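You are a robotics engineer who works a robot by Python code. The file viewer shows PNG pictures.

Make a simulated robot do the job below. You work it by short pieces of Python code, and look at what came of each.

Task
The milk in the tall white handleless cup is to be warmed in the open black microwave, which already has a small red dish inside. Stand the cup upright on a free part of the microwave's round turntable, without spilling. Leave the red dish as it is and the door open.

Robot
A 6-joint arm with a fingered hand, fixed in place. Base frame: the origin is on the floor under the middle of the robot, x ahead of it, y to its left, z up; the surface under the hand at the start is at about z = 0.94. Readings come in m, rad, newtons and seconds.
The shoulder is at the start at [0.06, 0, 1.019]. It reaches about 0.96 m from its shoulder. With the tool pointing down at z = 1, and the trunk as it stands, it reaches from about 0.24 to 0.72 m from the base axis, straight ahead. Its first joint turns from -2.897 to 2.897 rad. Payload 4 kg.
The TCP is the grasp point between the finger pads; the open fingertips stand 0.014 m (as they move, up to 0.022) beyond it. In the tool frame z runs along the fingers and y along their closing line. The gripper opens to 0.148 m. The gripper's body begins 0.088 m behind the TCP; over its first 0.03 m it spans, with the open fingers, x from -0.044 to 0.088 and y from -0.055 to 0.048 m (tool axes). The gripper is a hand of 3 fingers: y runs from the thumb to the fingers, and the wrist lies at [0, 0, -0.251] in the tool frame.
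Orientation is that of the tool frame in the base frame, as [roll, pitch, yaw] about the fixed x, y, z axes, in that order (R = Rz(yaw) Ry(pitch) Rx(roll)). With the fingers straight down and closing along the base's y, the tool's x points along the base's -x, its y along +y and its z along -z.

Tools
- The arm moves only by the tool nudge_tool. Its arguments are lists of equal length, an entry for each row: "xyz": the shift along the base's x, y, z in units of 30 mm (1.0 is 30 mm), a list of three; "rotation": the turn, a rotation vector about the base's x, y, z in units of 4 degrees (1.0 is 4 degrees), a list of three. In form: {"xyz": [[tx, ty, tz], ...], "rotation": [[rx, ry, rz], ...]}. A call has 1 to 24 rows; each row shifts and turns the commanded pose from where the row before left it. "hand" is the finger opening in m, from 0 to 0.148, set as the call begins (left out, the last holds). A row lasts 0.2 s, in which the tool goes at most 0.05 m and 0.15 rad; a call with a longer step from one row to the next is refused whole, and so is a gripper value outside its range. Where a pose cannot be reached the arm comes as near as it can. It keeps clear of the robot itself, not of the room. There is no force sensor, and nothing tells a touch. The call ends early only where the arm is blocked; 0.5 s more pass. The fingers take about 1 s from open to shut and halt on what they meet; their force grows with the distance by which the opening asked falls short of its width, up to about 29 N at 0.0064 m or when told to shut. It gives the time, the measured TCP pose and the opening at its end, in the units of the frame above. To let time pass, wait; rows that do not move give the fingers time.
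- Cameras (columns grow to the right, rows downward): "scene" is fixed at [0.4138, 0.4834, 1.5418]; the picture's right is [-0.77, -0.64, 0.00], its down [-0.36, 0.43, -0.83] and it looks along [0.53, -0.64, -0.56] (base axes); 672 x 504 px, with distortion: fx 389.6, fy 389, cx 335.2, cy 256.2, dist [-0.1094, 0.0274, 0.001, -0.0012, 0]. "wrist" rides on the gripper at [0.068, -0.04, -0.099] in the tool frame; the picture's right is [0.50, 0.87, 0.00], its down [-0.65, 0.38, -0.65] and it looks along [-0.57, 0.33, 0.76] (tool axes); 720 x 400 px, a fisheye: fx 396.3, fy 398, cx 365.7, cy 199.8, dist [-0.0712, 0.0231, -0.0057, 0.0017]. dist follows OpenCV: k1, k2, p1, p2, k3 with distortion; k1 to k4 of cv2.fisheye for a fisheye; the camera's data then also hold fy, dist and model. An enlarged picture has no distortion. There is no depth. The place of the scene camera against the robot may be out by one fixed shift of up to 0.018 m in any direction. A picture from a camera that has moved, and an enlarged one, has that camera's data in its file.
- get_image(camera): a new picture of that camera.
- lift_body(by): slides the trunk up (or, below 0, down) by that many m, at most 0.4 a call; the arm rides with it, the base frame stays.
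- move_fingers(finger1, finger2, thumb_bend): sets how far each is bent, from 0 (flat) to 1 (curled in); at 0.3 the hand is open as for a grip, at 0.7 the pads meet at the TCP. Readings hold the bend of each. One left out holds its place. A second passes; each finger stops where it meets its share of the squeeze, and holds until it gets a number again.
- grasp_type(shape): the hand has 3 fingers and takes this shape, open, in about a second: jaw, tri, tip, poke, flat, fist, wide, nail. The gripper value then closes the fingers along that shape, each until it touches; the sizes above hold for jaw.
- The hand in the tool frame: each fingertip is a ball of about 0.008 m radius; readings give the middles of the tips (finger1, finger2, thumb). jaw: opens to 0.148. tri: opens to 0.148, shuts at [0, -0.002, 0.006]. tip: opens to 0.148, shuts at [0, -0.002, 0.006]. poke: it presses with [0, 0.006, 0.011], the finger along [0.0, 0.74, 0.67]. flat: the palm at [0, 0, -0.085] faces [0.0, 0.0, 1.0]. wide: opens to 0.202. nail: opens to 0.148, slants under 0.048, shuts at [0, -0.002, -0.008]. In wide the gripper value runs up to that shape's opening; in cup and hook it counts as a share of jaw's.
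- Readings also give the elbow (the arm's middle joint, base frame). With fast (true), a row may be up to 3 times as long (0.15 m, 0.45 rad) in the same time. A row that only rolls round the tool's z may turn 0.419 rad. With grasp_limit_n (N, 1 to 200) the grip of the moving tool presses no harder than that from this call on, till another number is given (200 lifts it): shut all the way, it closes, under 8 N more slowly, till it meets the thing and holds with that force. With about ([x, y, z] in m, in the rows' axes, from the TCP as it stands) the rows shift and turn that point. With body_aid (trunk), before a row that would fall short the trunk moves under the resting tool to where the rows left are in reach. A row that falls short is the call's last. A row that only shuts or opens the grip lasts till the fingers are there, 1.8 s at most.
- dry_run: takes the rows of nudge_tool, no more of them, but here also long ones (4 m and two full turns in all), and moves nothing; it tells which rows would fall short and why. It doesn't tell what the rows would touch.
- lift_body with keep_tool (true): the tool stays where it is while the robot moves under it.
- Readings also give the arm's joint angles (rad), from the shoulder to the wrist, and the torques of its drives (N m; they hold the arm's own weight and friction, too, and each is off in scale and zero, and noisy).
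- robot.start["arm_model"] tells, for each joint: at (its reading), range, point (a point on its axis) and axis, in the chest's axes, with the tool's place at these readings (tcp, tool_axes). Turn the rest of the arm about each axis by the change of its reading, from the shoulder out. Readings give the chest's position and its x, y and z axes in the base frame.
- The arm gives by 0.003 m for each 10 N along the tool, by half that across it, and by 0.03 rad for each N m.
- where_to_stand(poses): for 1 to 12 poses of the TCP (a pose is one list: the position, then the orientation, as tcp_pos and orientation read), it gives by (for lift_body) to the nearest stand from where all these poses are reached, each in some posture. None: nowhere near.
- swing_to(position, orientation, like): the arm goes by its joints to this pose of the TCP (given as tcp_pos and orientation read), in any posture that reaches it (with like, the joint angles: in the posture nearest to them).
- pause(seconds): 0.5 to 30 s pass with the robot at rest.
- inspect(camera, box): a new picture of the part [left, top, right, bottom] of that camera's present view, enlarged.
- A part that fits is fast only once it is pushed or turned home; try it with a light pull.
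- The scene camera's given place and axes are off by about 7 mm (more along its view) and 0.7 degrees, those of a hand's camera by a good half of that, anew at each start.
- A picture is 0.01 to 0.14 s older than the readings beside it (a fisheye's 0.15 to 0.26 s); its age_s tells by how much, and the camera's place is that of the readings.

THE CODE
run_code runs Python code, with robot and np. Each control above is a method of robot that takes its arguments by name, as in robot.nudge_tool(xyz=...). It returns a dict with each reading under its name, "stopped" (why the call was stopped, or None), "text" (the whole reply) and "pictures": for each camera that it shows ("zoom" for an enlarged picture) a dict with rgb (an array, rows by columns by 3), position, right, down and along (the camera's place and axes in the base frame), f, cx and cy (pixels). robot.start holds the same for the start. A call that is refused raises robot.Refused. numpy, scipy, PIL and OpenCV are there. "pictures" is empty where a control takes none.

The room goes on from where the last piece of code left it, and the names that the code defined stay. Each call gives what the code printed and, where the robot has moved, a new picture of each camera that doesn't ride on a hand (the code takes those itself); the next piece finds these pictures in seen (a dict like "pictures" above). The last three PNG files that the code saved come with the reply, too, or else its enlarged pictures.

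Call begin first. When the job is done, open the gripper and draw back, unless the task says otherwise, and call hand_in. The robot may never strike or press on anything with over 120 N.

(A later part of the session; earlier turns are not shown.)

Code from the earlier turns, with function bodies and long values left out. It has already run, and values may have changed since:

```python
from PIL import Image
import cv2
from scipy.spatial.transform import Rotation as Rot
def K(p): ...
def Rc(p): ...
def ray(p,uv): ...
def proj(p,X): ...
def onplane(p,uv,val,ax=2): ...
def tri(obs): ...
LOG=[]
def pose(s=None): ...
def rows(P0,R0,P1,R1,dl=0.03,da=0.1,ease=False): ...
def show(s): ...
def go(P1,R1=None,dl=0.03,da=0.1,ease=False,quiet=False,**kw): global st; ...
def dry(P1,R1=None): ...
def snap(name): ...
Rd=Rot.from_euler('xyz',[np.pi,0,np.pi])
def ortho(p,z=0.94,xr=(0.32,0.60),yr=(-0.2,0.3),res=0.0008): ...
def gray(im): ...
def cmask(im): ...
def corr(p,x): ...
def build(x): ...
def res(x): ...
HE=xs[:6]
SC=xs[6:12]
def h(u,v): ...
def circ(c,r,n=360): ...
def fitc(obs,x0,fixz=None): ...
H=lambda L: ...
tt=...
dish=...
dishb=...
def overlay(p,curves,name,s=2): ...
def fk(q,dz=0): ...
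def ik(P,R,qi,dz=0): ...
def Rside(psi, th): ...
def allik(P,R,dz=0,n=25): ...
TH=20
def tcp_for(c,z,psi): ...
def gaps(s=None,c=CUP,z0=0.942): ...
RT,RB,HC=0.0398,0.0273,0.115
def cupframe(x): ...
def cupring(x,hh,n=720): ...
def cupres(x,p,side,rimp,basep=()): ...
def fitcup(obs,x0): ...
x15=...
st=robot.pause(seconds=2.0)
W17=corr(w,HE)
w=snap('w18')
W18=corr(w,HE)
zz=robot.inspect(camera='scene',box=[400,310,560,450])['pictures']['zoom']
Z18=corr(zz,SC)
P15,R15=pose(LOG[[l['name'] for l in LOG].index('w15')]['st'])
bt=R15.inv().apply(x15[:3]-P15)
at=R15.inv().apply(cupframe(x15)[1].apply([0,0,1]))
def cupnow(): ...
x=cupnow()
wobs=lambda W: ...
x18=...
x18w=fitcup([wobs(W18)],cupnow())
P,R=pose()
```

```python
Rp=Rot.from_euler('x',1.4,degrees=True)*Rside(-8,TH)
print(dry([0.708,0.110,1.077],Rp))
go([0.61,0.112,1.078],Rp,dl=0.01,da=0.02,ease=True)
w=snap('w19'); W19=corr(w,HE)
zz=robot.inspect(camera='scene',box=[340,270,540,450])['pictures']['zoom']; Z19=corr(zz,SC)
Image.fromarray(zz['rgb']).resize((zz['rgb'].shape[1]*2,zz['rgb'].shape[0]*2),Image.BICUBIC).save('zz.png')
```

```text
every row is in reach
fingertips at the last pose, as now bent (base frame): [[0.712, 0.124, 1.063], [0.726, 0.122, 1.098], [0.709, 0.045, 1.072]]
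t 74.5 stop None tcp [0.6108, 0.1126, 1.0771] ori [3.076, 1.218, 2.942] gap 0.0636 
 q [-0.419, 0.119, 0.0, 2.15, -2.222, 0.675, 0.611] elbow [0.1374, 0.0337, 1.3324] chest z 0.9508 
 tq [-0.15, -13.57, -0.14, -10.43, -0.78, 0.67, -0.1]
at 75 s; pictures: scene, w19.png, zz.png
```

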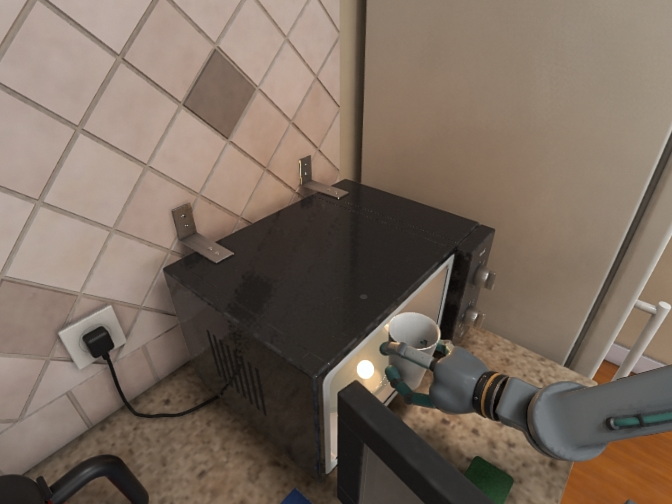

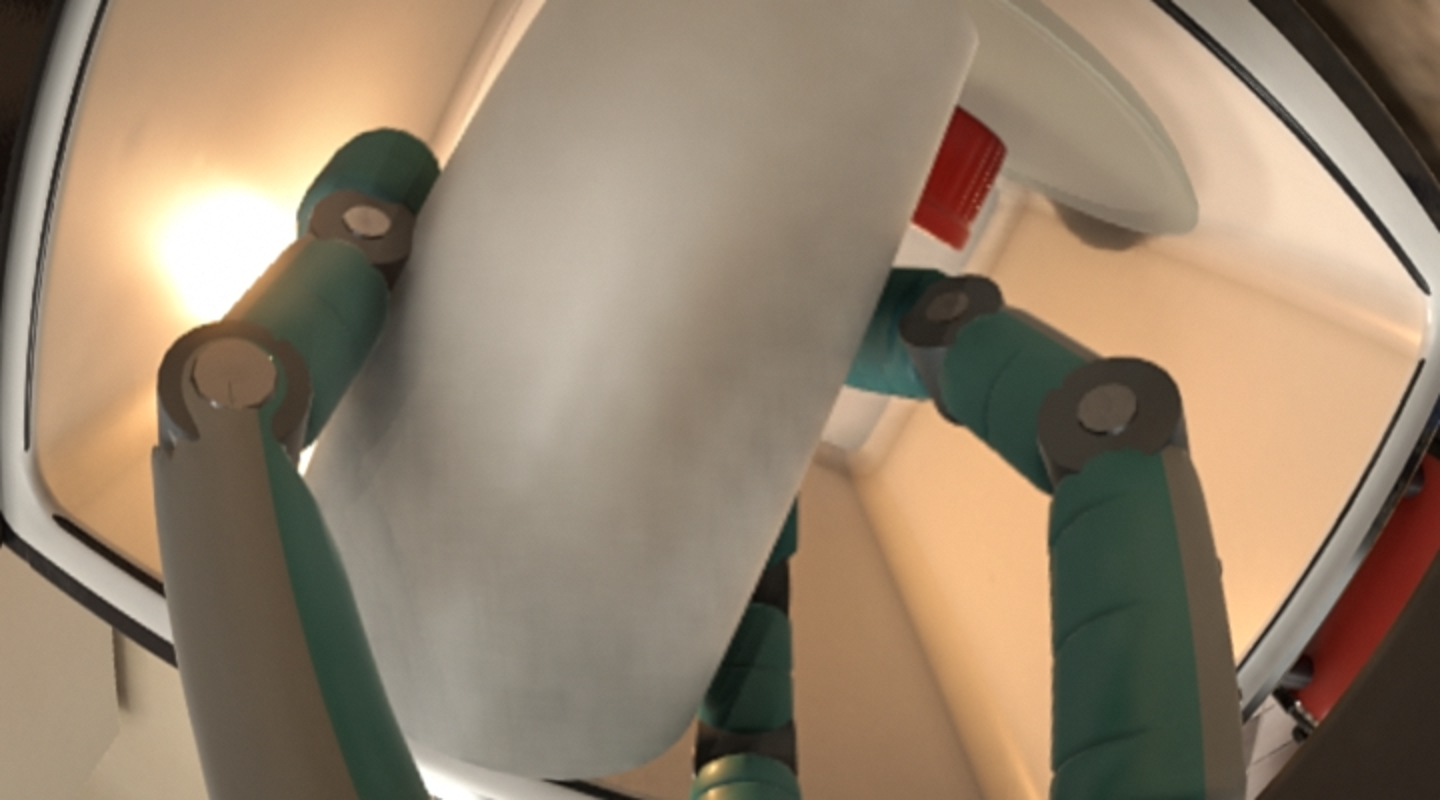

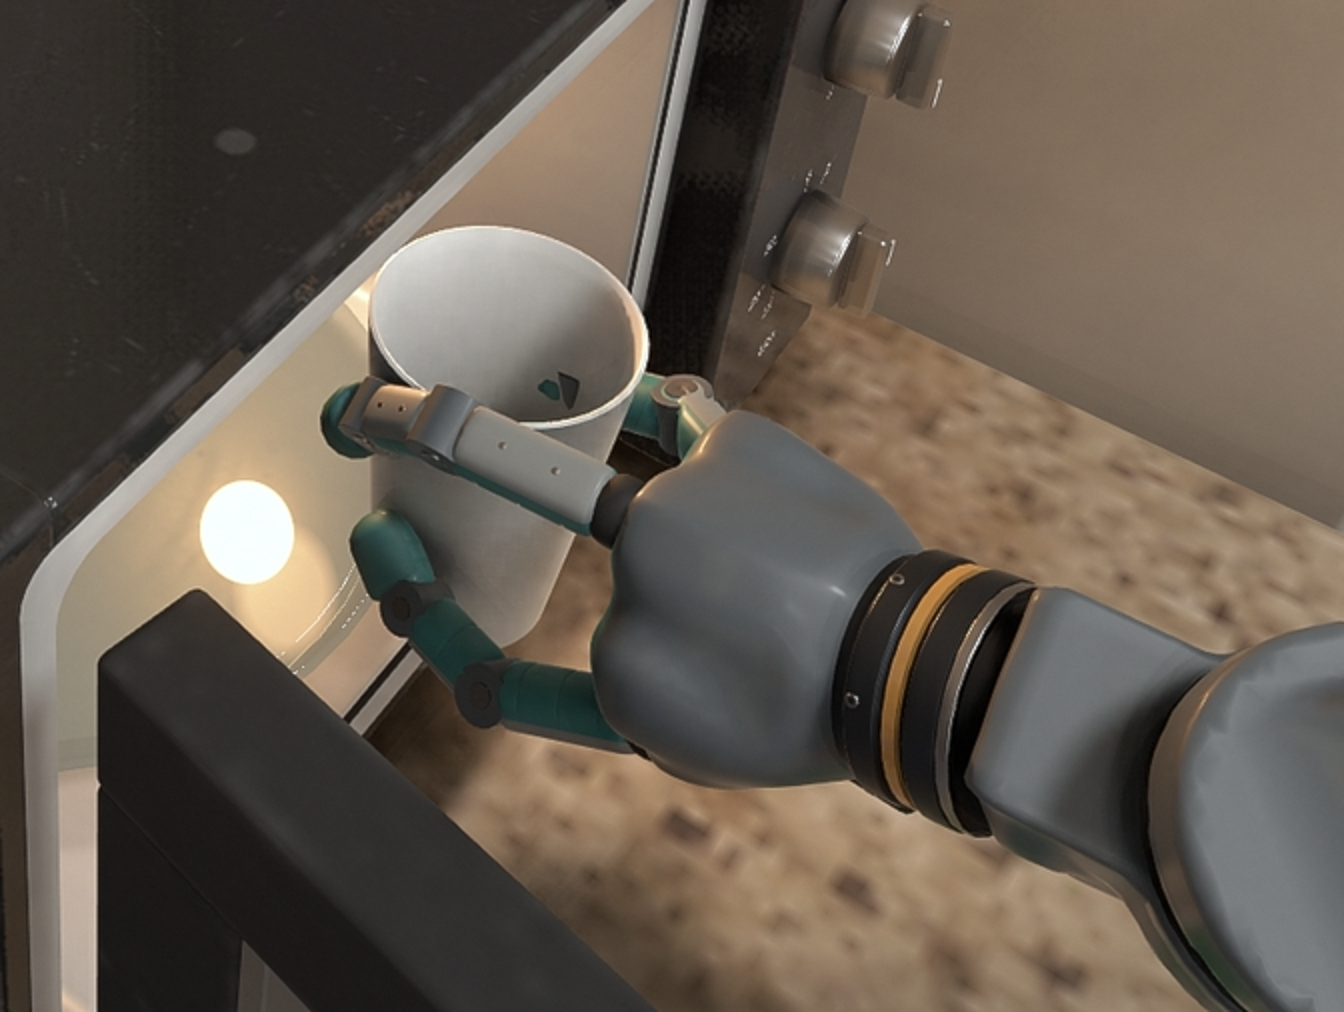

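```python
go([0.710,0.111,1.075],Rp,dl=0.01,ease=True)
go([0.710,0.111,1.065],Rp,dl=0.004,ease=True)
print(st['bend'],st['fingertips'])
w=snap('w20'); W20=corr(w,HE)
x20=fitcup([wobs(W20)],cupnow())
overlay(W20,[cupring(x20,HC,360),cupring(x20,0,360),circ(tt[:3],tt[3],1440),circ(dish[:3],dish[3]),circ(dishb[:3],dishb[3])],'w20.png')
zz=robot.inspect(camera='scene',box=[320,270,520,450])['pictures']['zoom']; Z20=corr(zz,SC)
Image.fromarray(zz['rgb']).resize((zz['rgb'].shape[1]*2,zz['rgb'].shape[0]*2),Image.BICUBIC).save('zz.png')
```

```text
t 78.6 stop None tcp [0.7102, 0.1119, 1.0749] ori [3.073, 1.218, 2.943] gap 0.0636 
 q [-0.326, 0.328, 0.0, 1.85, -2.162, 0.552, 0.55] elbow [0.2121, 0.0501, 1.3096] chest z 0.9508 
 tq [-0.41, -19.17, -0.13, -11.69, -0.58, 0.41, -0.17]
t 80.3 stop None tcp [0.7111, 0.1093, 1.0649] ori [3.073, 1.218, 2.933] gap 0.0636 
 q [-0.326, 0.34, 0.0, 1.866, -2.206, 0.574, 0.592] elbow [0.2169, 0.0532, 1.3076] chest z 0.9508 
 tq [-1.03, -19.22, -0.1, -10.77, -0.74, 0.65, -0.08]
[0.64, 0.59, 0.5] [[0.0134, 0.0141, 0.0062], [-0.0249, 0.0144, 0.007], [0.0006, -0.0641, 0.0097]]
base [0.6995 0.0897 1.0038] tilt deg [-0.32  0.8 ] rms 0.61
at 81 s; pictures: scene, w20.png, zz.png
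```

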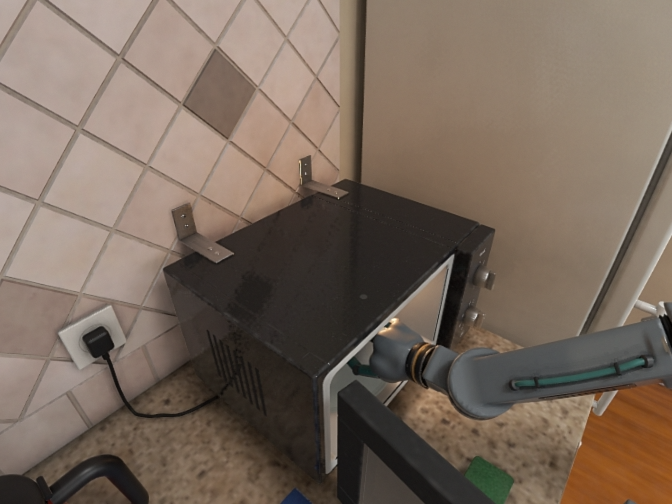

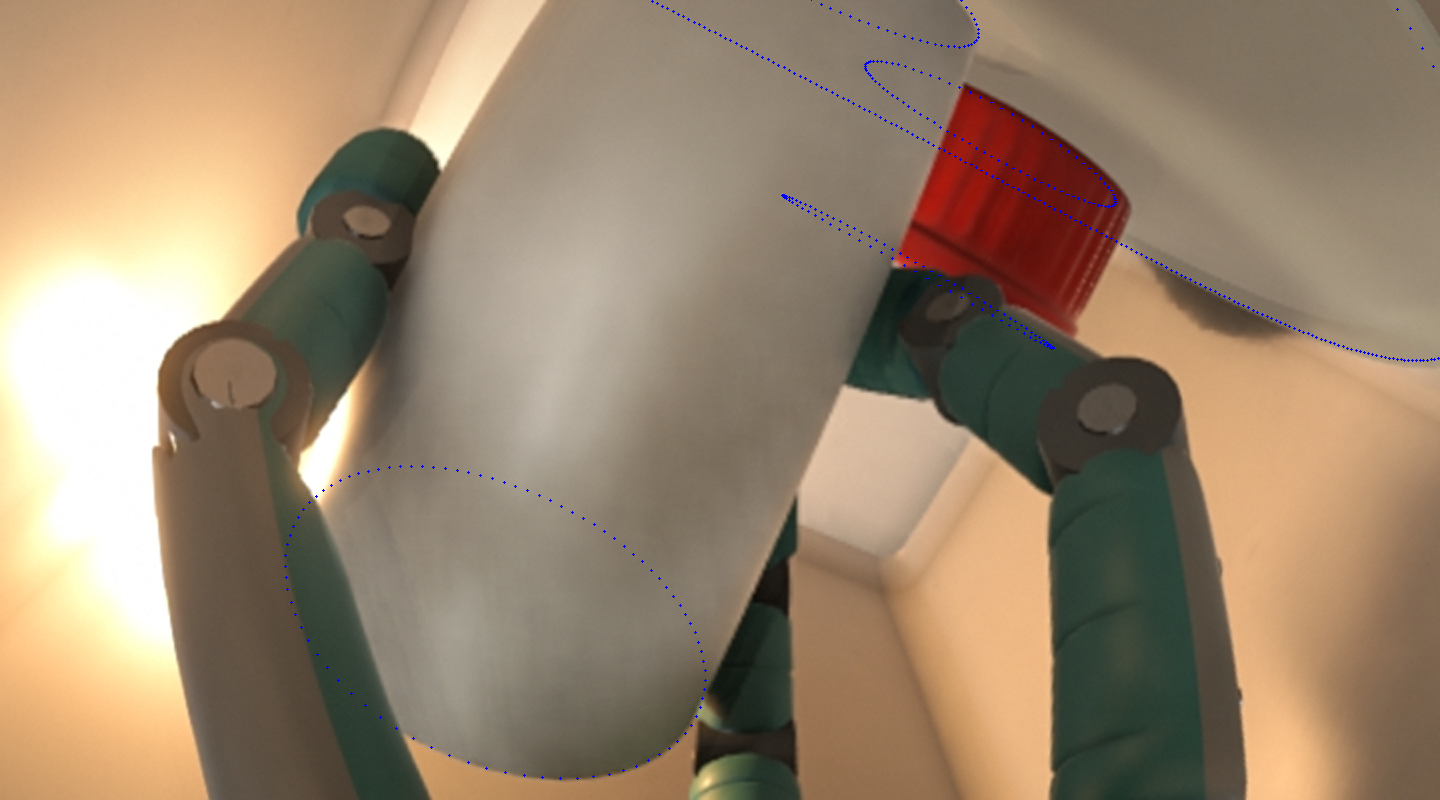

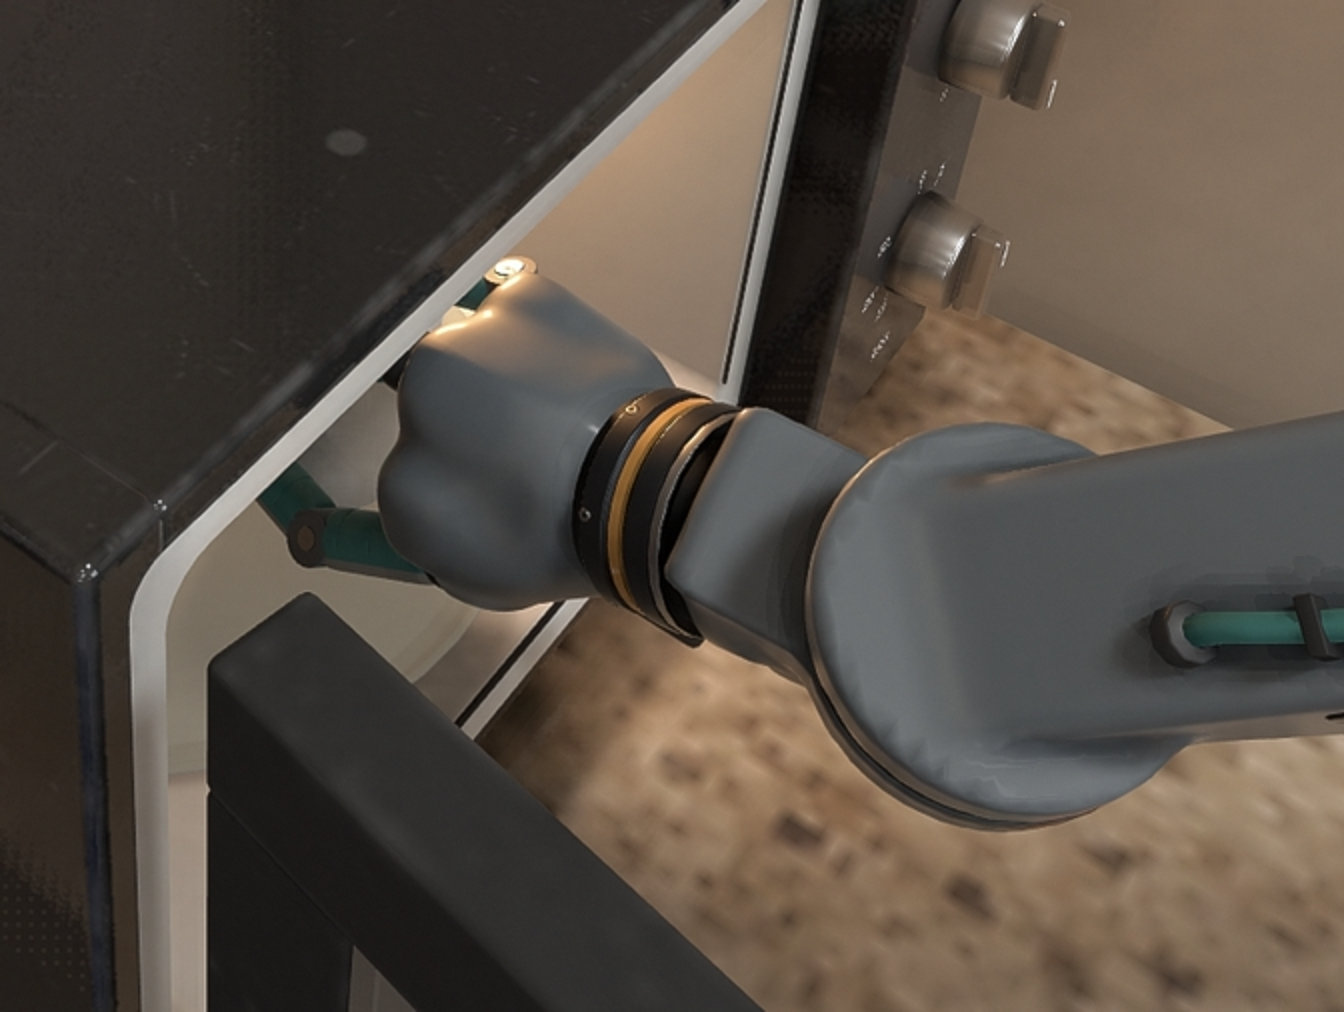

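```python
def tqavg(n=3):
    return np.mean([robot.pause(seconds=0.5)['joint torques'] for _ in range(n)],0)
def flow(a,b):
    ga=cv2.cvtColor(a['rgb'],cv2.COLOR_RGB2GRAY); gb=cv2.cvtColor(b['rgb'],cv2.COLOR_RGB2GRAY)
    pts=np.array([[554,204],[474,152],[183,110],[116,186],[360,385]],np.float32).reshape(-1,1,2)
    o,s,e=cv2.calcOpticalFlowPyrLK(ga,gb,pts,None,winSize=(21,21),maxLevel=1)
    def rimy(g):
        col=cv2.GaussianBlur(g.astype(np.float32),(0,0),1)[375:399,270:295].mean(1); d=np.abs(np.diff(col)); k=d.argmax(); return 375+k
    return (o-pts).reshape(-1,2).round(1).tolist()
def rimrow(w):
    im=cv2.GaussianBlur(w['rgb'].astype(np.float32),(0,0),1)[370:400,270:295].mean(1); d=np.linalg.norm(np.diff(im,axis=0),axis=1); k=d.argmax(); lo=max(k-2,0); hi=min(k+3,len(d)); return round(370+float((d[lo:hi]*np.arange(lo,hi)).sum()/d[lo:hi].sum()),2)
ref=LOG[-1]['w']; print('ref',tqavg(),rimrow(ref))
def step(dz):
    global st
    st=robot.nudge_tool(xyz=[[0,0,dz/0.03/2]]*2,rotation=[[0,0,0]]*2)
    t=tqavg(); w=robot.get_image(camera='wrist')['pictures']['wrist']
    print(st['tcp_pos'],st['orientation'],'cam z',round(w['position'][2],4),t.round(2),rimrow(w),flow(ref,w),st['stopped']); return w
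for i in range(4): w=step(-0.002)
Image.fromarray(w['rgb']).resize((1440,800),Image.BICUBIC).save('w21.png')
```

```text
ref [ -0.7267 -19.76    -0.1433 -11.23    -0.6433   0.5567  -0.13  ] 388.78
[0.7102, 0.1103, 1.064] [3.073, 1.218, 2.933] cam z 1.0324 [ -0.85 -19.82  -0.24 -11.28  -0.65   0.56  -0.12] 388.77 [[0.20000000298023224, -0.0], [-0.10000000149011612, -0.0], [0.0, -0.0], [0.20000000298023224, 0.8999999761581421], [0.30000001192092896, -0.20000000298023224]] None
[0.7098, 0.1117, 1.0613] [3.076, 1.218, 2.936] cam z 1.0303 [ -0.78 -19.84  -0.23 -11.12  -0.64   0.57  -0.13] 388.78 [[-0.10000000149011612, 0.0], [-0.0, 0.0], [-0.10000000149011612, -0.0], [-0.10000000149011612, -0.6000000238418579], [-0.6000000238418579, 0.5]] None
[0.7103, 0.1101, 1.0585] [3.072, 1.219, 2.934] cam z 1.0276 [ -0.78 -19.84  -0.07 -11.19  -0.65   0.58  -0.13] 388.79 [[0.10000000149011612, -0.0], [-0.10000000149011612, -0.10000000149011612], [0.0, -0.0], [0.20000000298023224, 0.6000000238418579], [-0.20000000298023224, 0.10000000149011612]] None
[0.71, 0.1107, 1.0578] [3.071, 1.216, 2.93] cam z 1.0255 [ -0.72 -20.    -0.1  -11.09  -0.64   0.6   -0.13] 388.79 [[-0.30000001192092896, -0.0], [0.0, 0.10000000149011612], [-0.10000000149011612, -0.0], [-0.10000000149011612, -0.8999999761581421], [-1.2000000476837158, 0.8999999761581421]] None
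at 91 s; pictures: scene, w21.png
```

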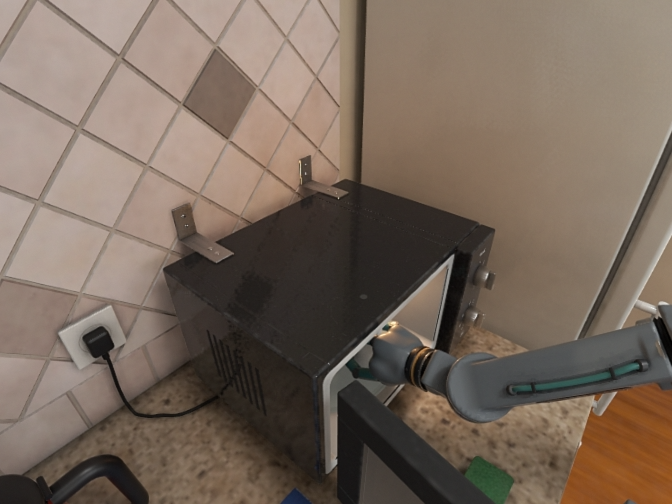

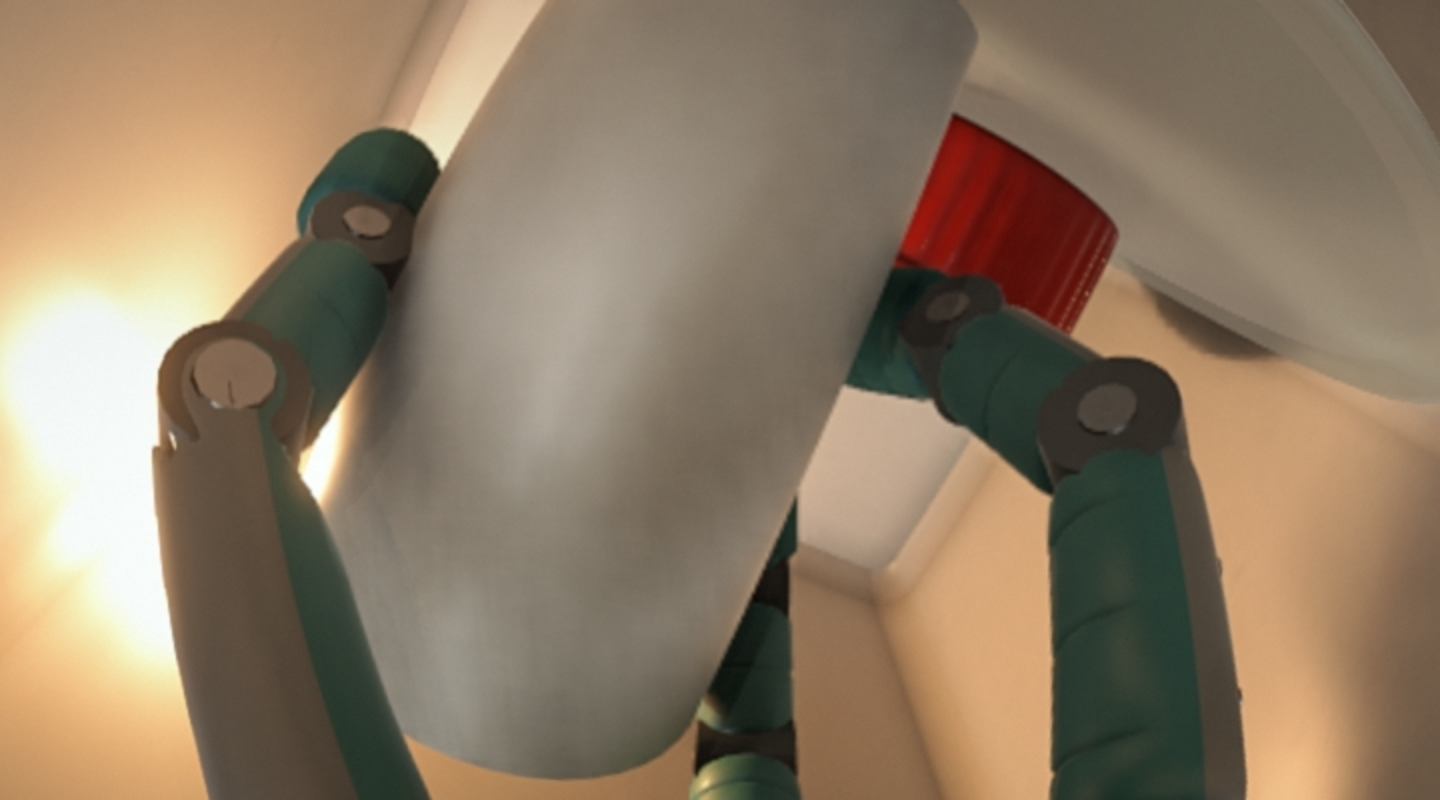

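```python
def step2(dz):
    global st
    st=robot.nudge_tool(xyz=[[0,0,dz/0.03/2]]*2,rotation=[[0,0,0]]*2)
    t=tqavg(); w=robot.get_image(camera='wrist')['pictures']['wrist']
    print(st['tcp_pos'],st['orientation'],'cam z',round(w['position'][2],4),t.round(2),rimrow(w),st['fingertips'],st['stopped']); return w,t
for i in range(5):
    w,t=step2(-0.0015)
    if abs(rimrow(w)-388.78)>0.6 or t[1]>-18.7 or t[5]<0.35: print('touch'); break
Image.fromarray(w['rgb']).resize((1440,800),Image.BICUBIC).save('w22.png')
```

```text
[0.7108, 0.1103, 1.057] [3.075, 1.218, 2.934] cam z 1.0247 [ -0.94 -20.02  -0.13 -11.    -0.64   0.61  -0.13] 388.8 [[0.0134, 0.0141, 0.0062], [-0.0249, 0.0144, 0.007], [0.0006, -0.0641, 0.0097]] None
[0.7107, 0.1099, 1.0549] [3.075, 1.221, 2.936] cam z 1.0239 [ -0.89 -17.34  -0.1   -8.3   -0.14   0.16  -0.04] 389.03 [[0.0134, 0.0141, 0.0062], [-0.0249, 0.0144, 0.007], [0.0006, -0.0641, 0.0097]] None
touch
at 96 s; pictures: scene, w22.png
```

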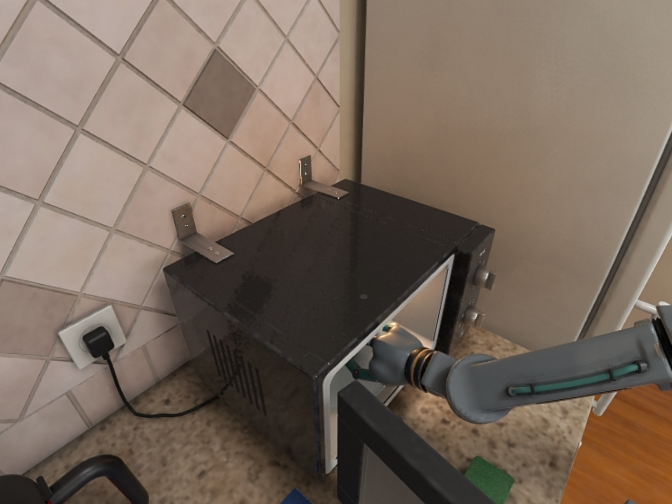

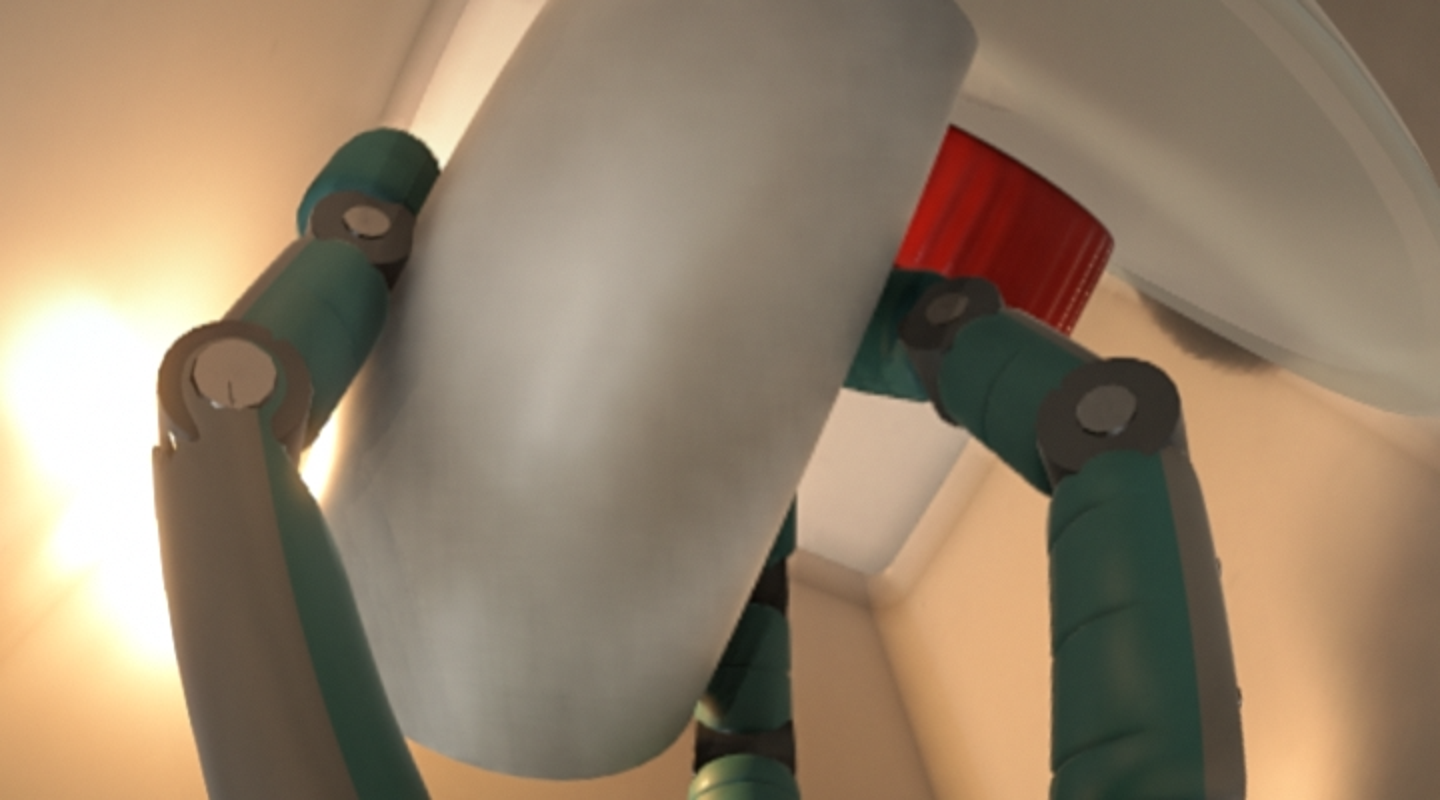

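```python
for f1,f2,tb in ((0.625,0.57,0.45),(0.60,0.55,0.39),(0.58,0.53,0.32)):
    st=robot.move_fingers(finger1=f1,finger2=f2,thumb_bend=tb); print(st['bend'],st['fingertips'],st['joint torques'])
    w=snap('w23_%d'%int(tb*100))
```

```text
[0.61, 0.56, 0.43] [[0.0188, 0.0143, 0.0055], [-0.0291, 0.0183, 0.0062], [-0.0003, -0.0605, 0.0057]] [-0.99, -19.06, -0.08, -10.64, -0.68, 0.52, -0.04]
[0.6, 0.55, 0.4] [[0.0205, 0.0165, 0.0063], [-0.0303, 0.0175, 0.0062], [-0.0002, -0.0689, 0.0059]] [-0.68, -18.6, -0.24, -10.03, -0.45, 0.46, -0.08]
[0.57, 0.53, 0.32] [[0.0289, 0.0165, 0.0058], [-0.0342, 0.0196, 0.0068], [0.0003, -0.0844, 0.0055]] [-0.81, -18.49, -0.1, -10.02, -0.46, 0.38, -0.08]
at 101 s; pictures: scene, w23_45.png, w23_39.png, w23_32.png
```

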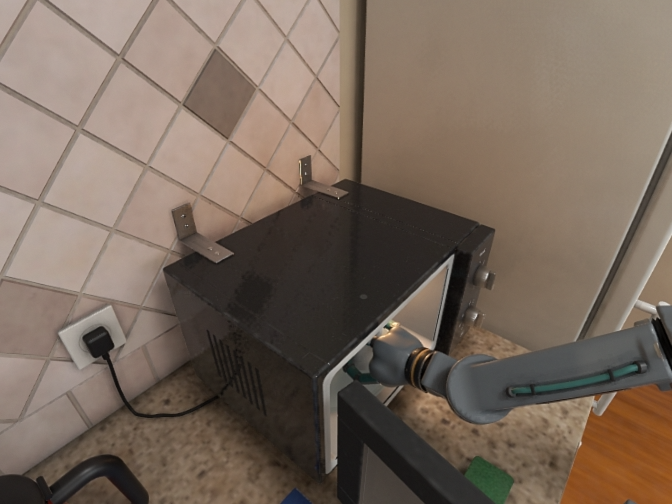

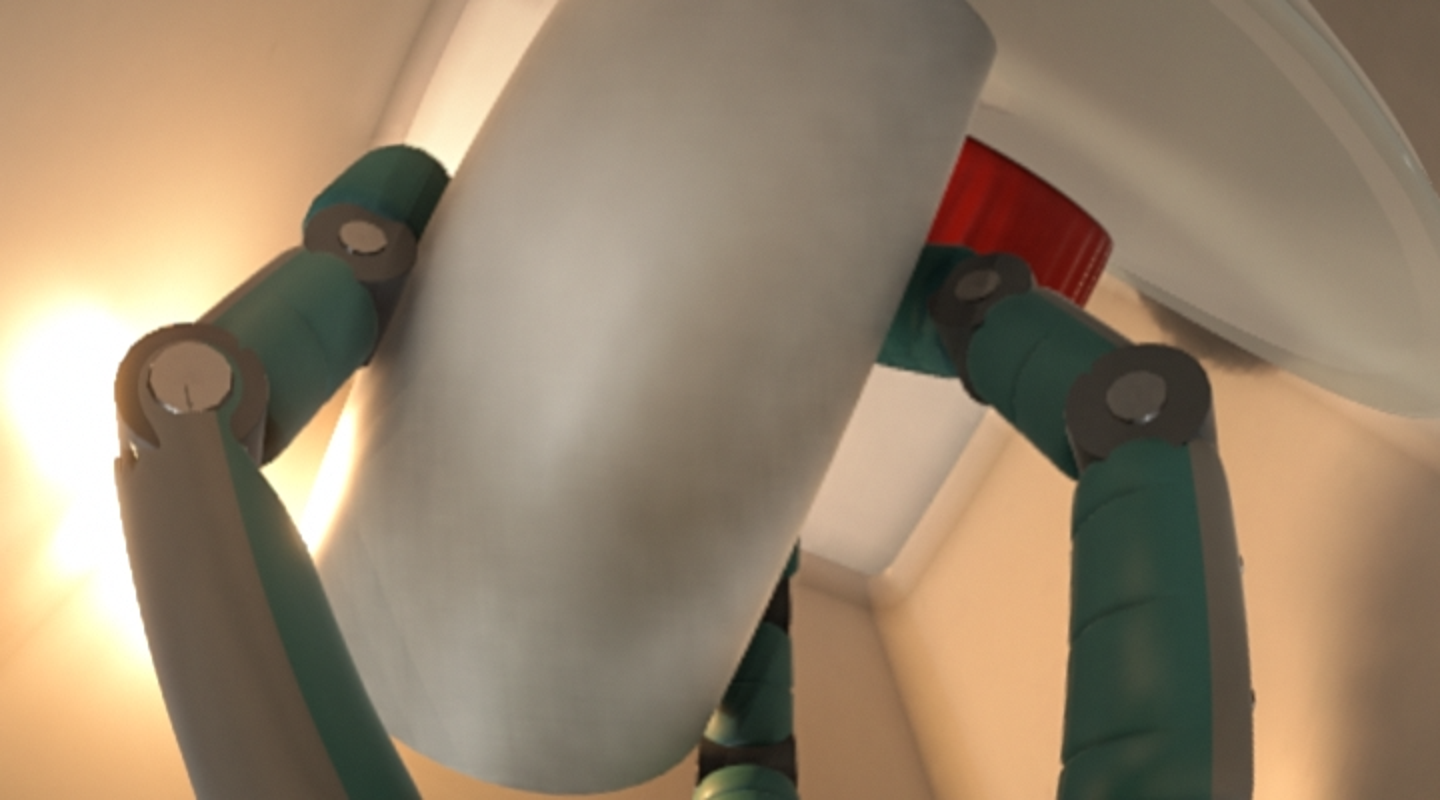

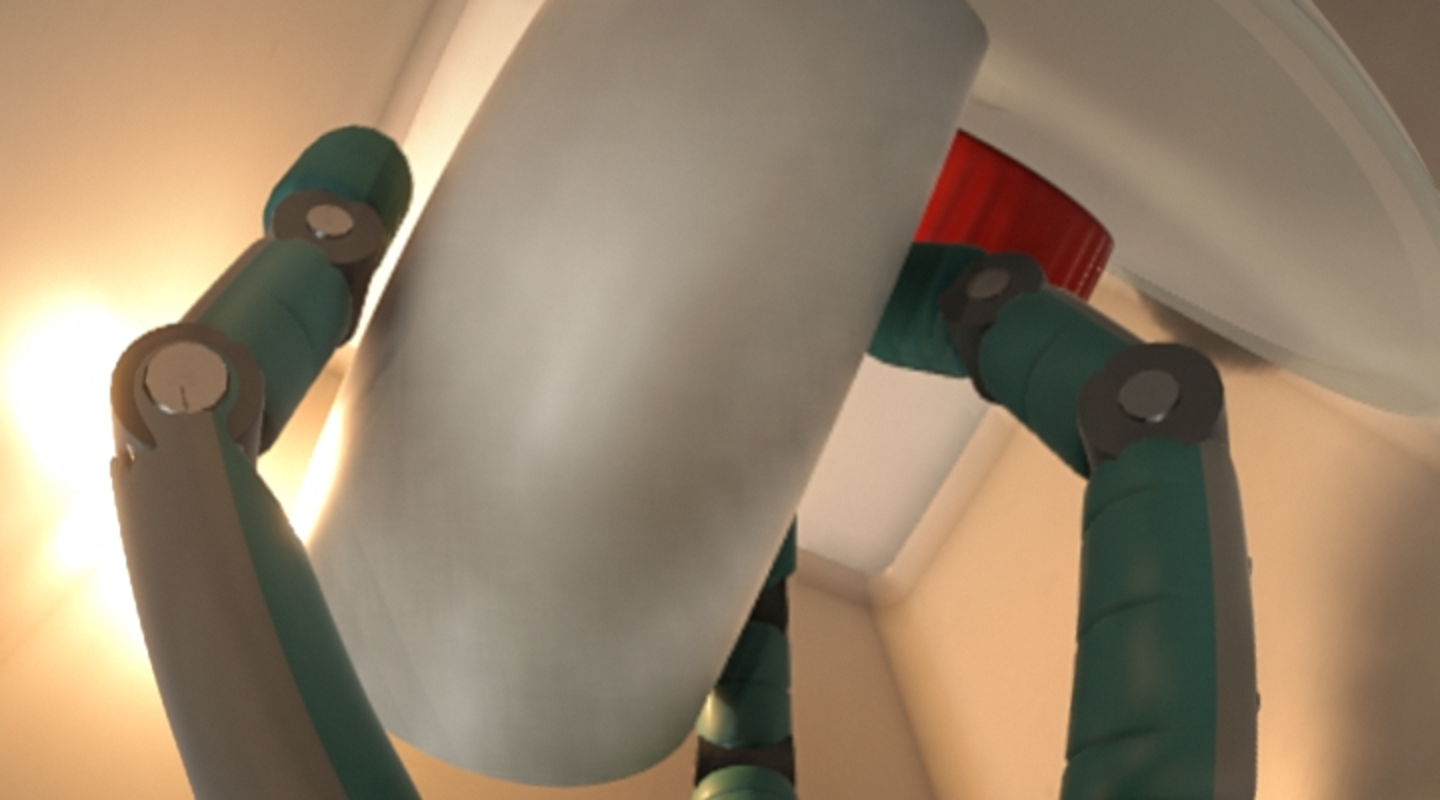

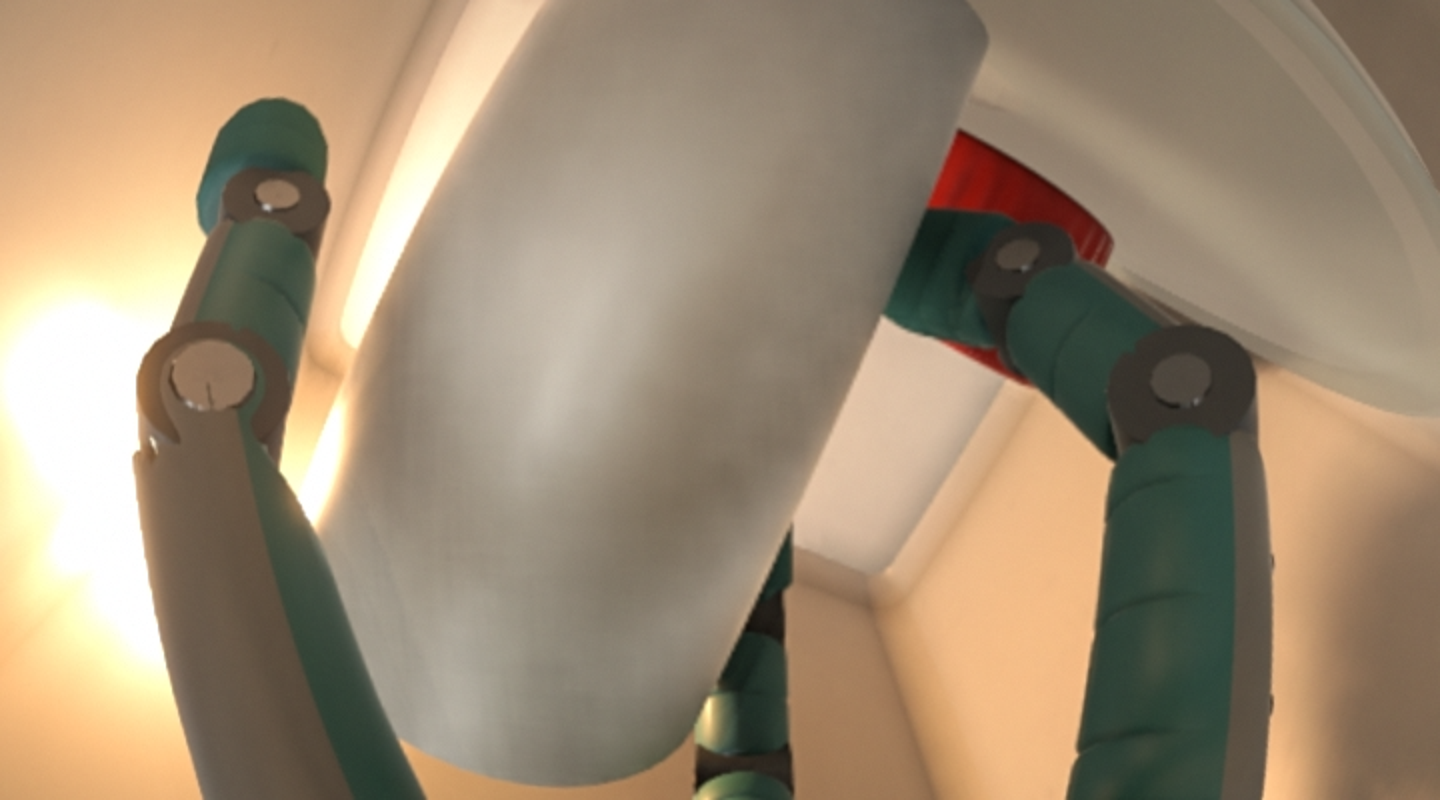

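```python
st=robot.move_fingers(finger1=0.55,finger2=0.49,thumb_bend=0.13); print(st['bend'],st['fingertips'])
P,R=pose()
hd2=np.array([np.cos(np.radians(-8)),np.sin(np.radians(-8)),0]); lat2=np.array([-hd2[1],hd2[0],0])
P1=P+0.016*lat2+[0,0,0.003]
go(P1,R,dl=0.005,ease=True)
w=snap('w24')
go(P1-0.03*hd2+[0,0,0.003],R,dl=0.006,ease=True)
w=snap('w25')
```

```text
[0.55, 0.49, 0.22] [[0.0308, 0.0183, 0.0057], [-0.0418, 0.0224, 0.0058], [0.0009, -0.1058, -0.008]]
t 104.1 stop None tcp [0.7127, 0.1263, 1.0573] ori [3.077, 1.219, 2.935] gap 0.1135 
 q [-0.36, 0.368, 0.0, 1.854, -2.196, 0.607, 0.583] elbow [0.2248, 0.0616, 1.3031] chest z 0.9508 
 tq [-1.54, -19.04, -0.07, -10.59, -0.42, 0.42, -0.14]
t 106.8 stop None tcp [0.6838, 0.1275, 1.0601] ori [3.077, 1.219, 2.935] gap 0.1135 
 q [-0.387, 0.307, 0.0, 1.937, -2.206, 0.644, 0.595] elbow [0.2018, 0.0603, 1.3122] chest z 0.9508 
 tq [-1.11, -18.08, -0.06, -9.53, -0.43, 0.46, -0.13]
at 107 s; pictures: scene, w24.png, w25.png
```

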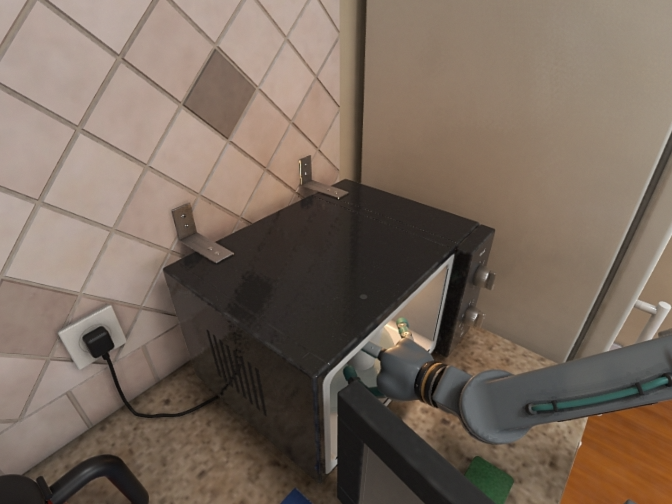

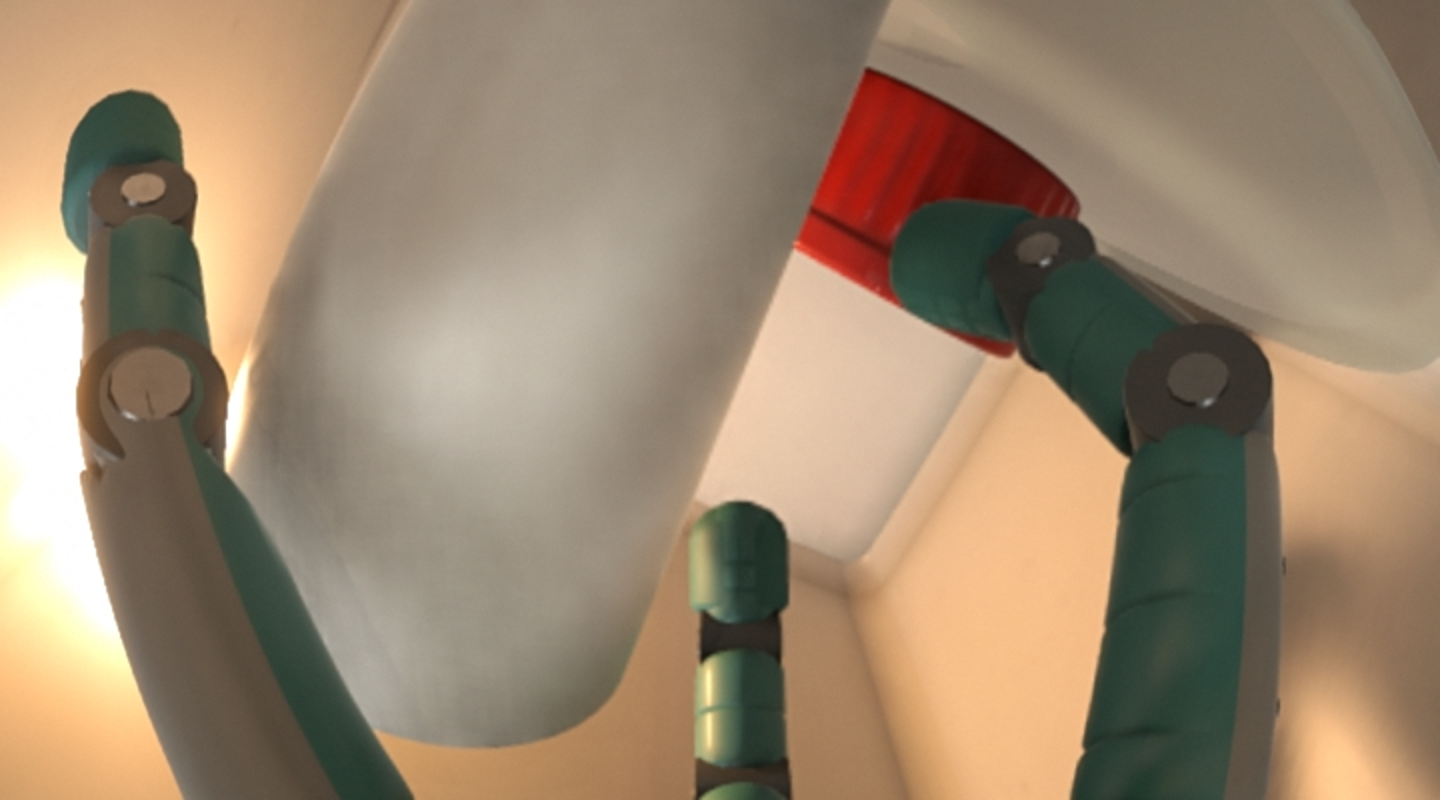

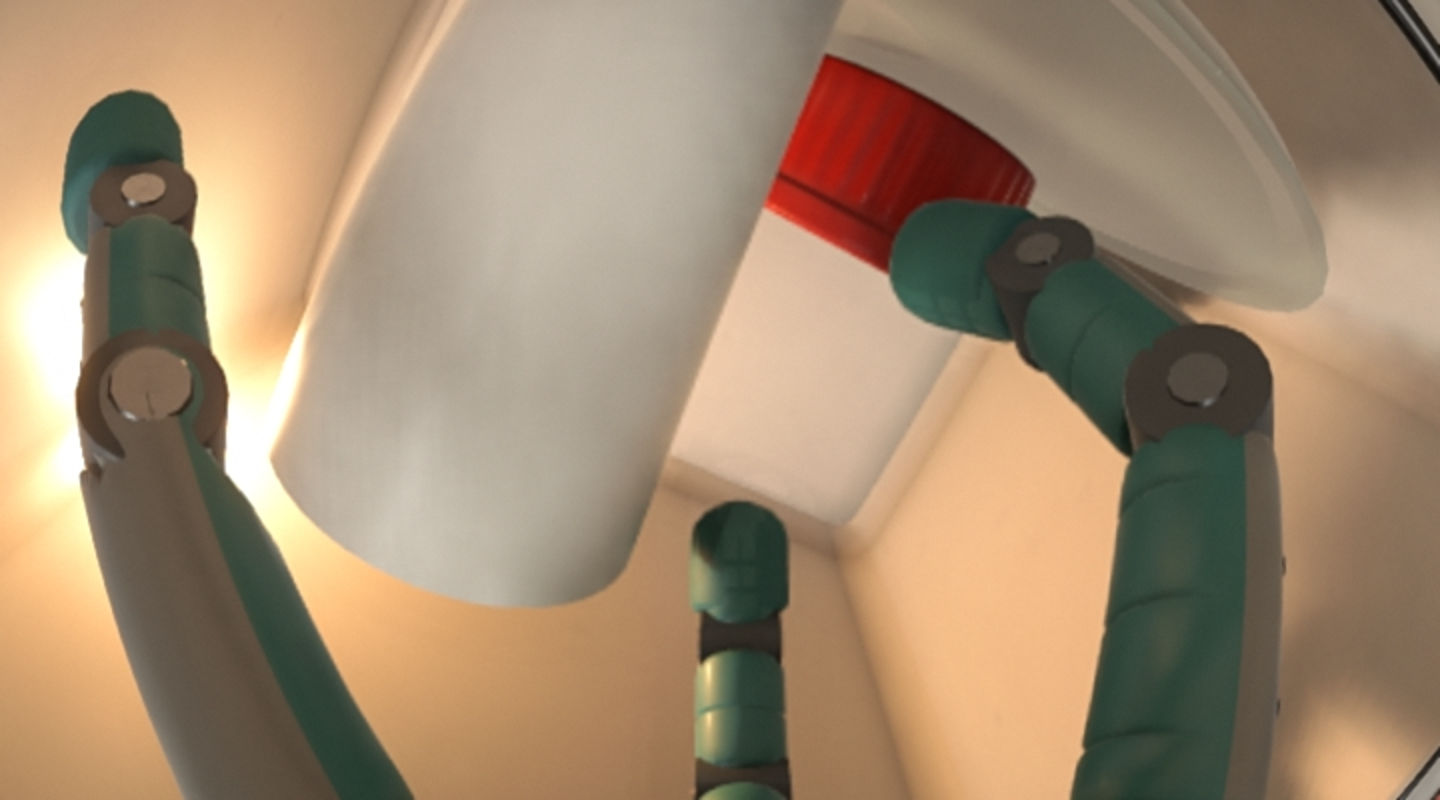

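```python
P,R=pose()
go([0.62,0.133,1.068],R,dl=0.012,ease=True)
go([0.52,0.115,1.09],R,dl=0.015,ease=True)
w=snap('w26'); W26=corr(w,HE)
Rv=Rot.from_euler('y',-20,degrees=True)*Rot.from_euler('z',-30,degrees=True)*Rd
print(dry([0.46,0.08,1.12],Rv))
go([0.46,0.08,1.12],Rv,dl=0.02,da=0.08)
st=robot.grasp_type(shape='jaw'); print(st['finger_gap'],st['bend'])
w=snap('w27'); W27=corr(w,HE)
```

```text
t 110.1 stop None tcp [0.6193, 0.1333, 1.069] ori [3.062, 1.214, 2.92] gap 0.1135 
 q [-0.468, 0.173, 0.0, 2.107, -2.176, 0.721, 0.581] elbow [0.153, 0.0478, 1.3307] chest z 0.9508 
 tq [-0.14, -13.65, -0.15, -9.94, -0.64, 0.35, -0.03]
t 112.8 stop None tcp [0.5204, 0.1168, 1.0899] ori [3.075, 1.222, 2.934] gap 0.1135 
 q [-0.576, -0.08, 0.0, 2.339, -2.079, 0.81, 0.478] elbow [0.0622, 0.0052, 1.3461] chest z 0.9508 
 tq [-1.15, -8.42, -0.09, -9.21, -0.54, 0.27, -0.13]
every row is in reach
fingertips at the last pose, as now bent (base frame): [[0.445, 0.11, 1.108], [0.506, 0.078, 1.131], [0.408, -0.013, 1.11]]
t 116.5 stop None tcp [0.46, 0.0795, 1.1196] ori [2.959, 0.296, 2.596] gap 0.1136 
 q [-0.239, -0.072, 0.0, 1.726, -0.464, 1.354, -1.175] elbow [0.0687, 0.0022, 1.3469] chest z 0.9508 
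 tq [-0.62, -8.24, -0.13, -10.91, -0.2, -0.34, -0.07]
0.148 [0.3, 0.3, 0.3]
at 118 s; pictures: scene, w26.png, w27.png
```

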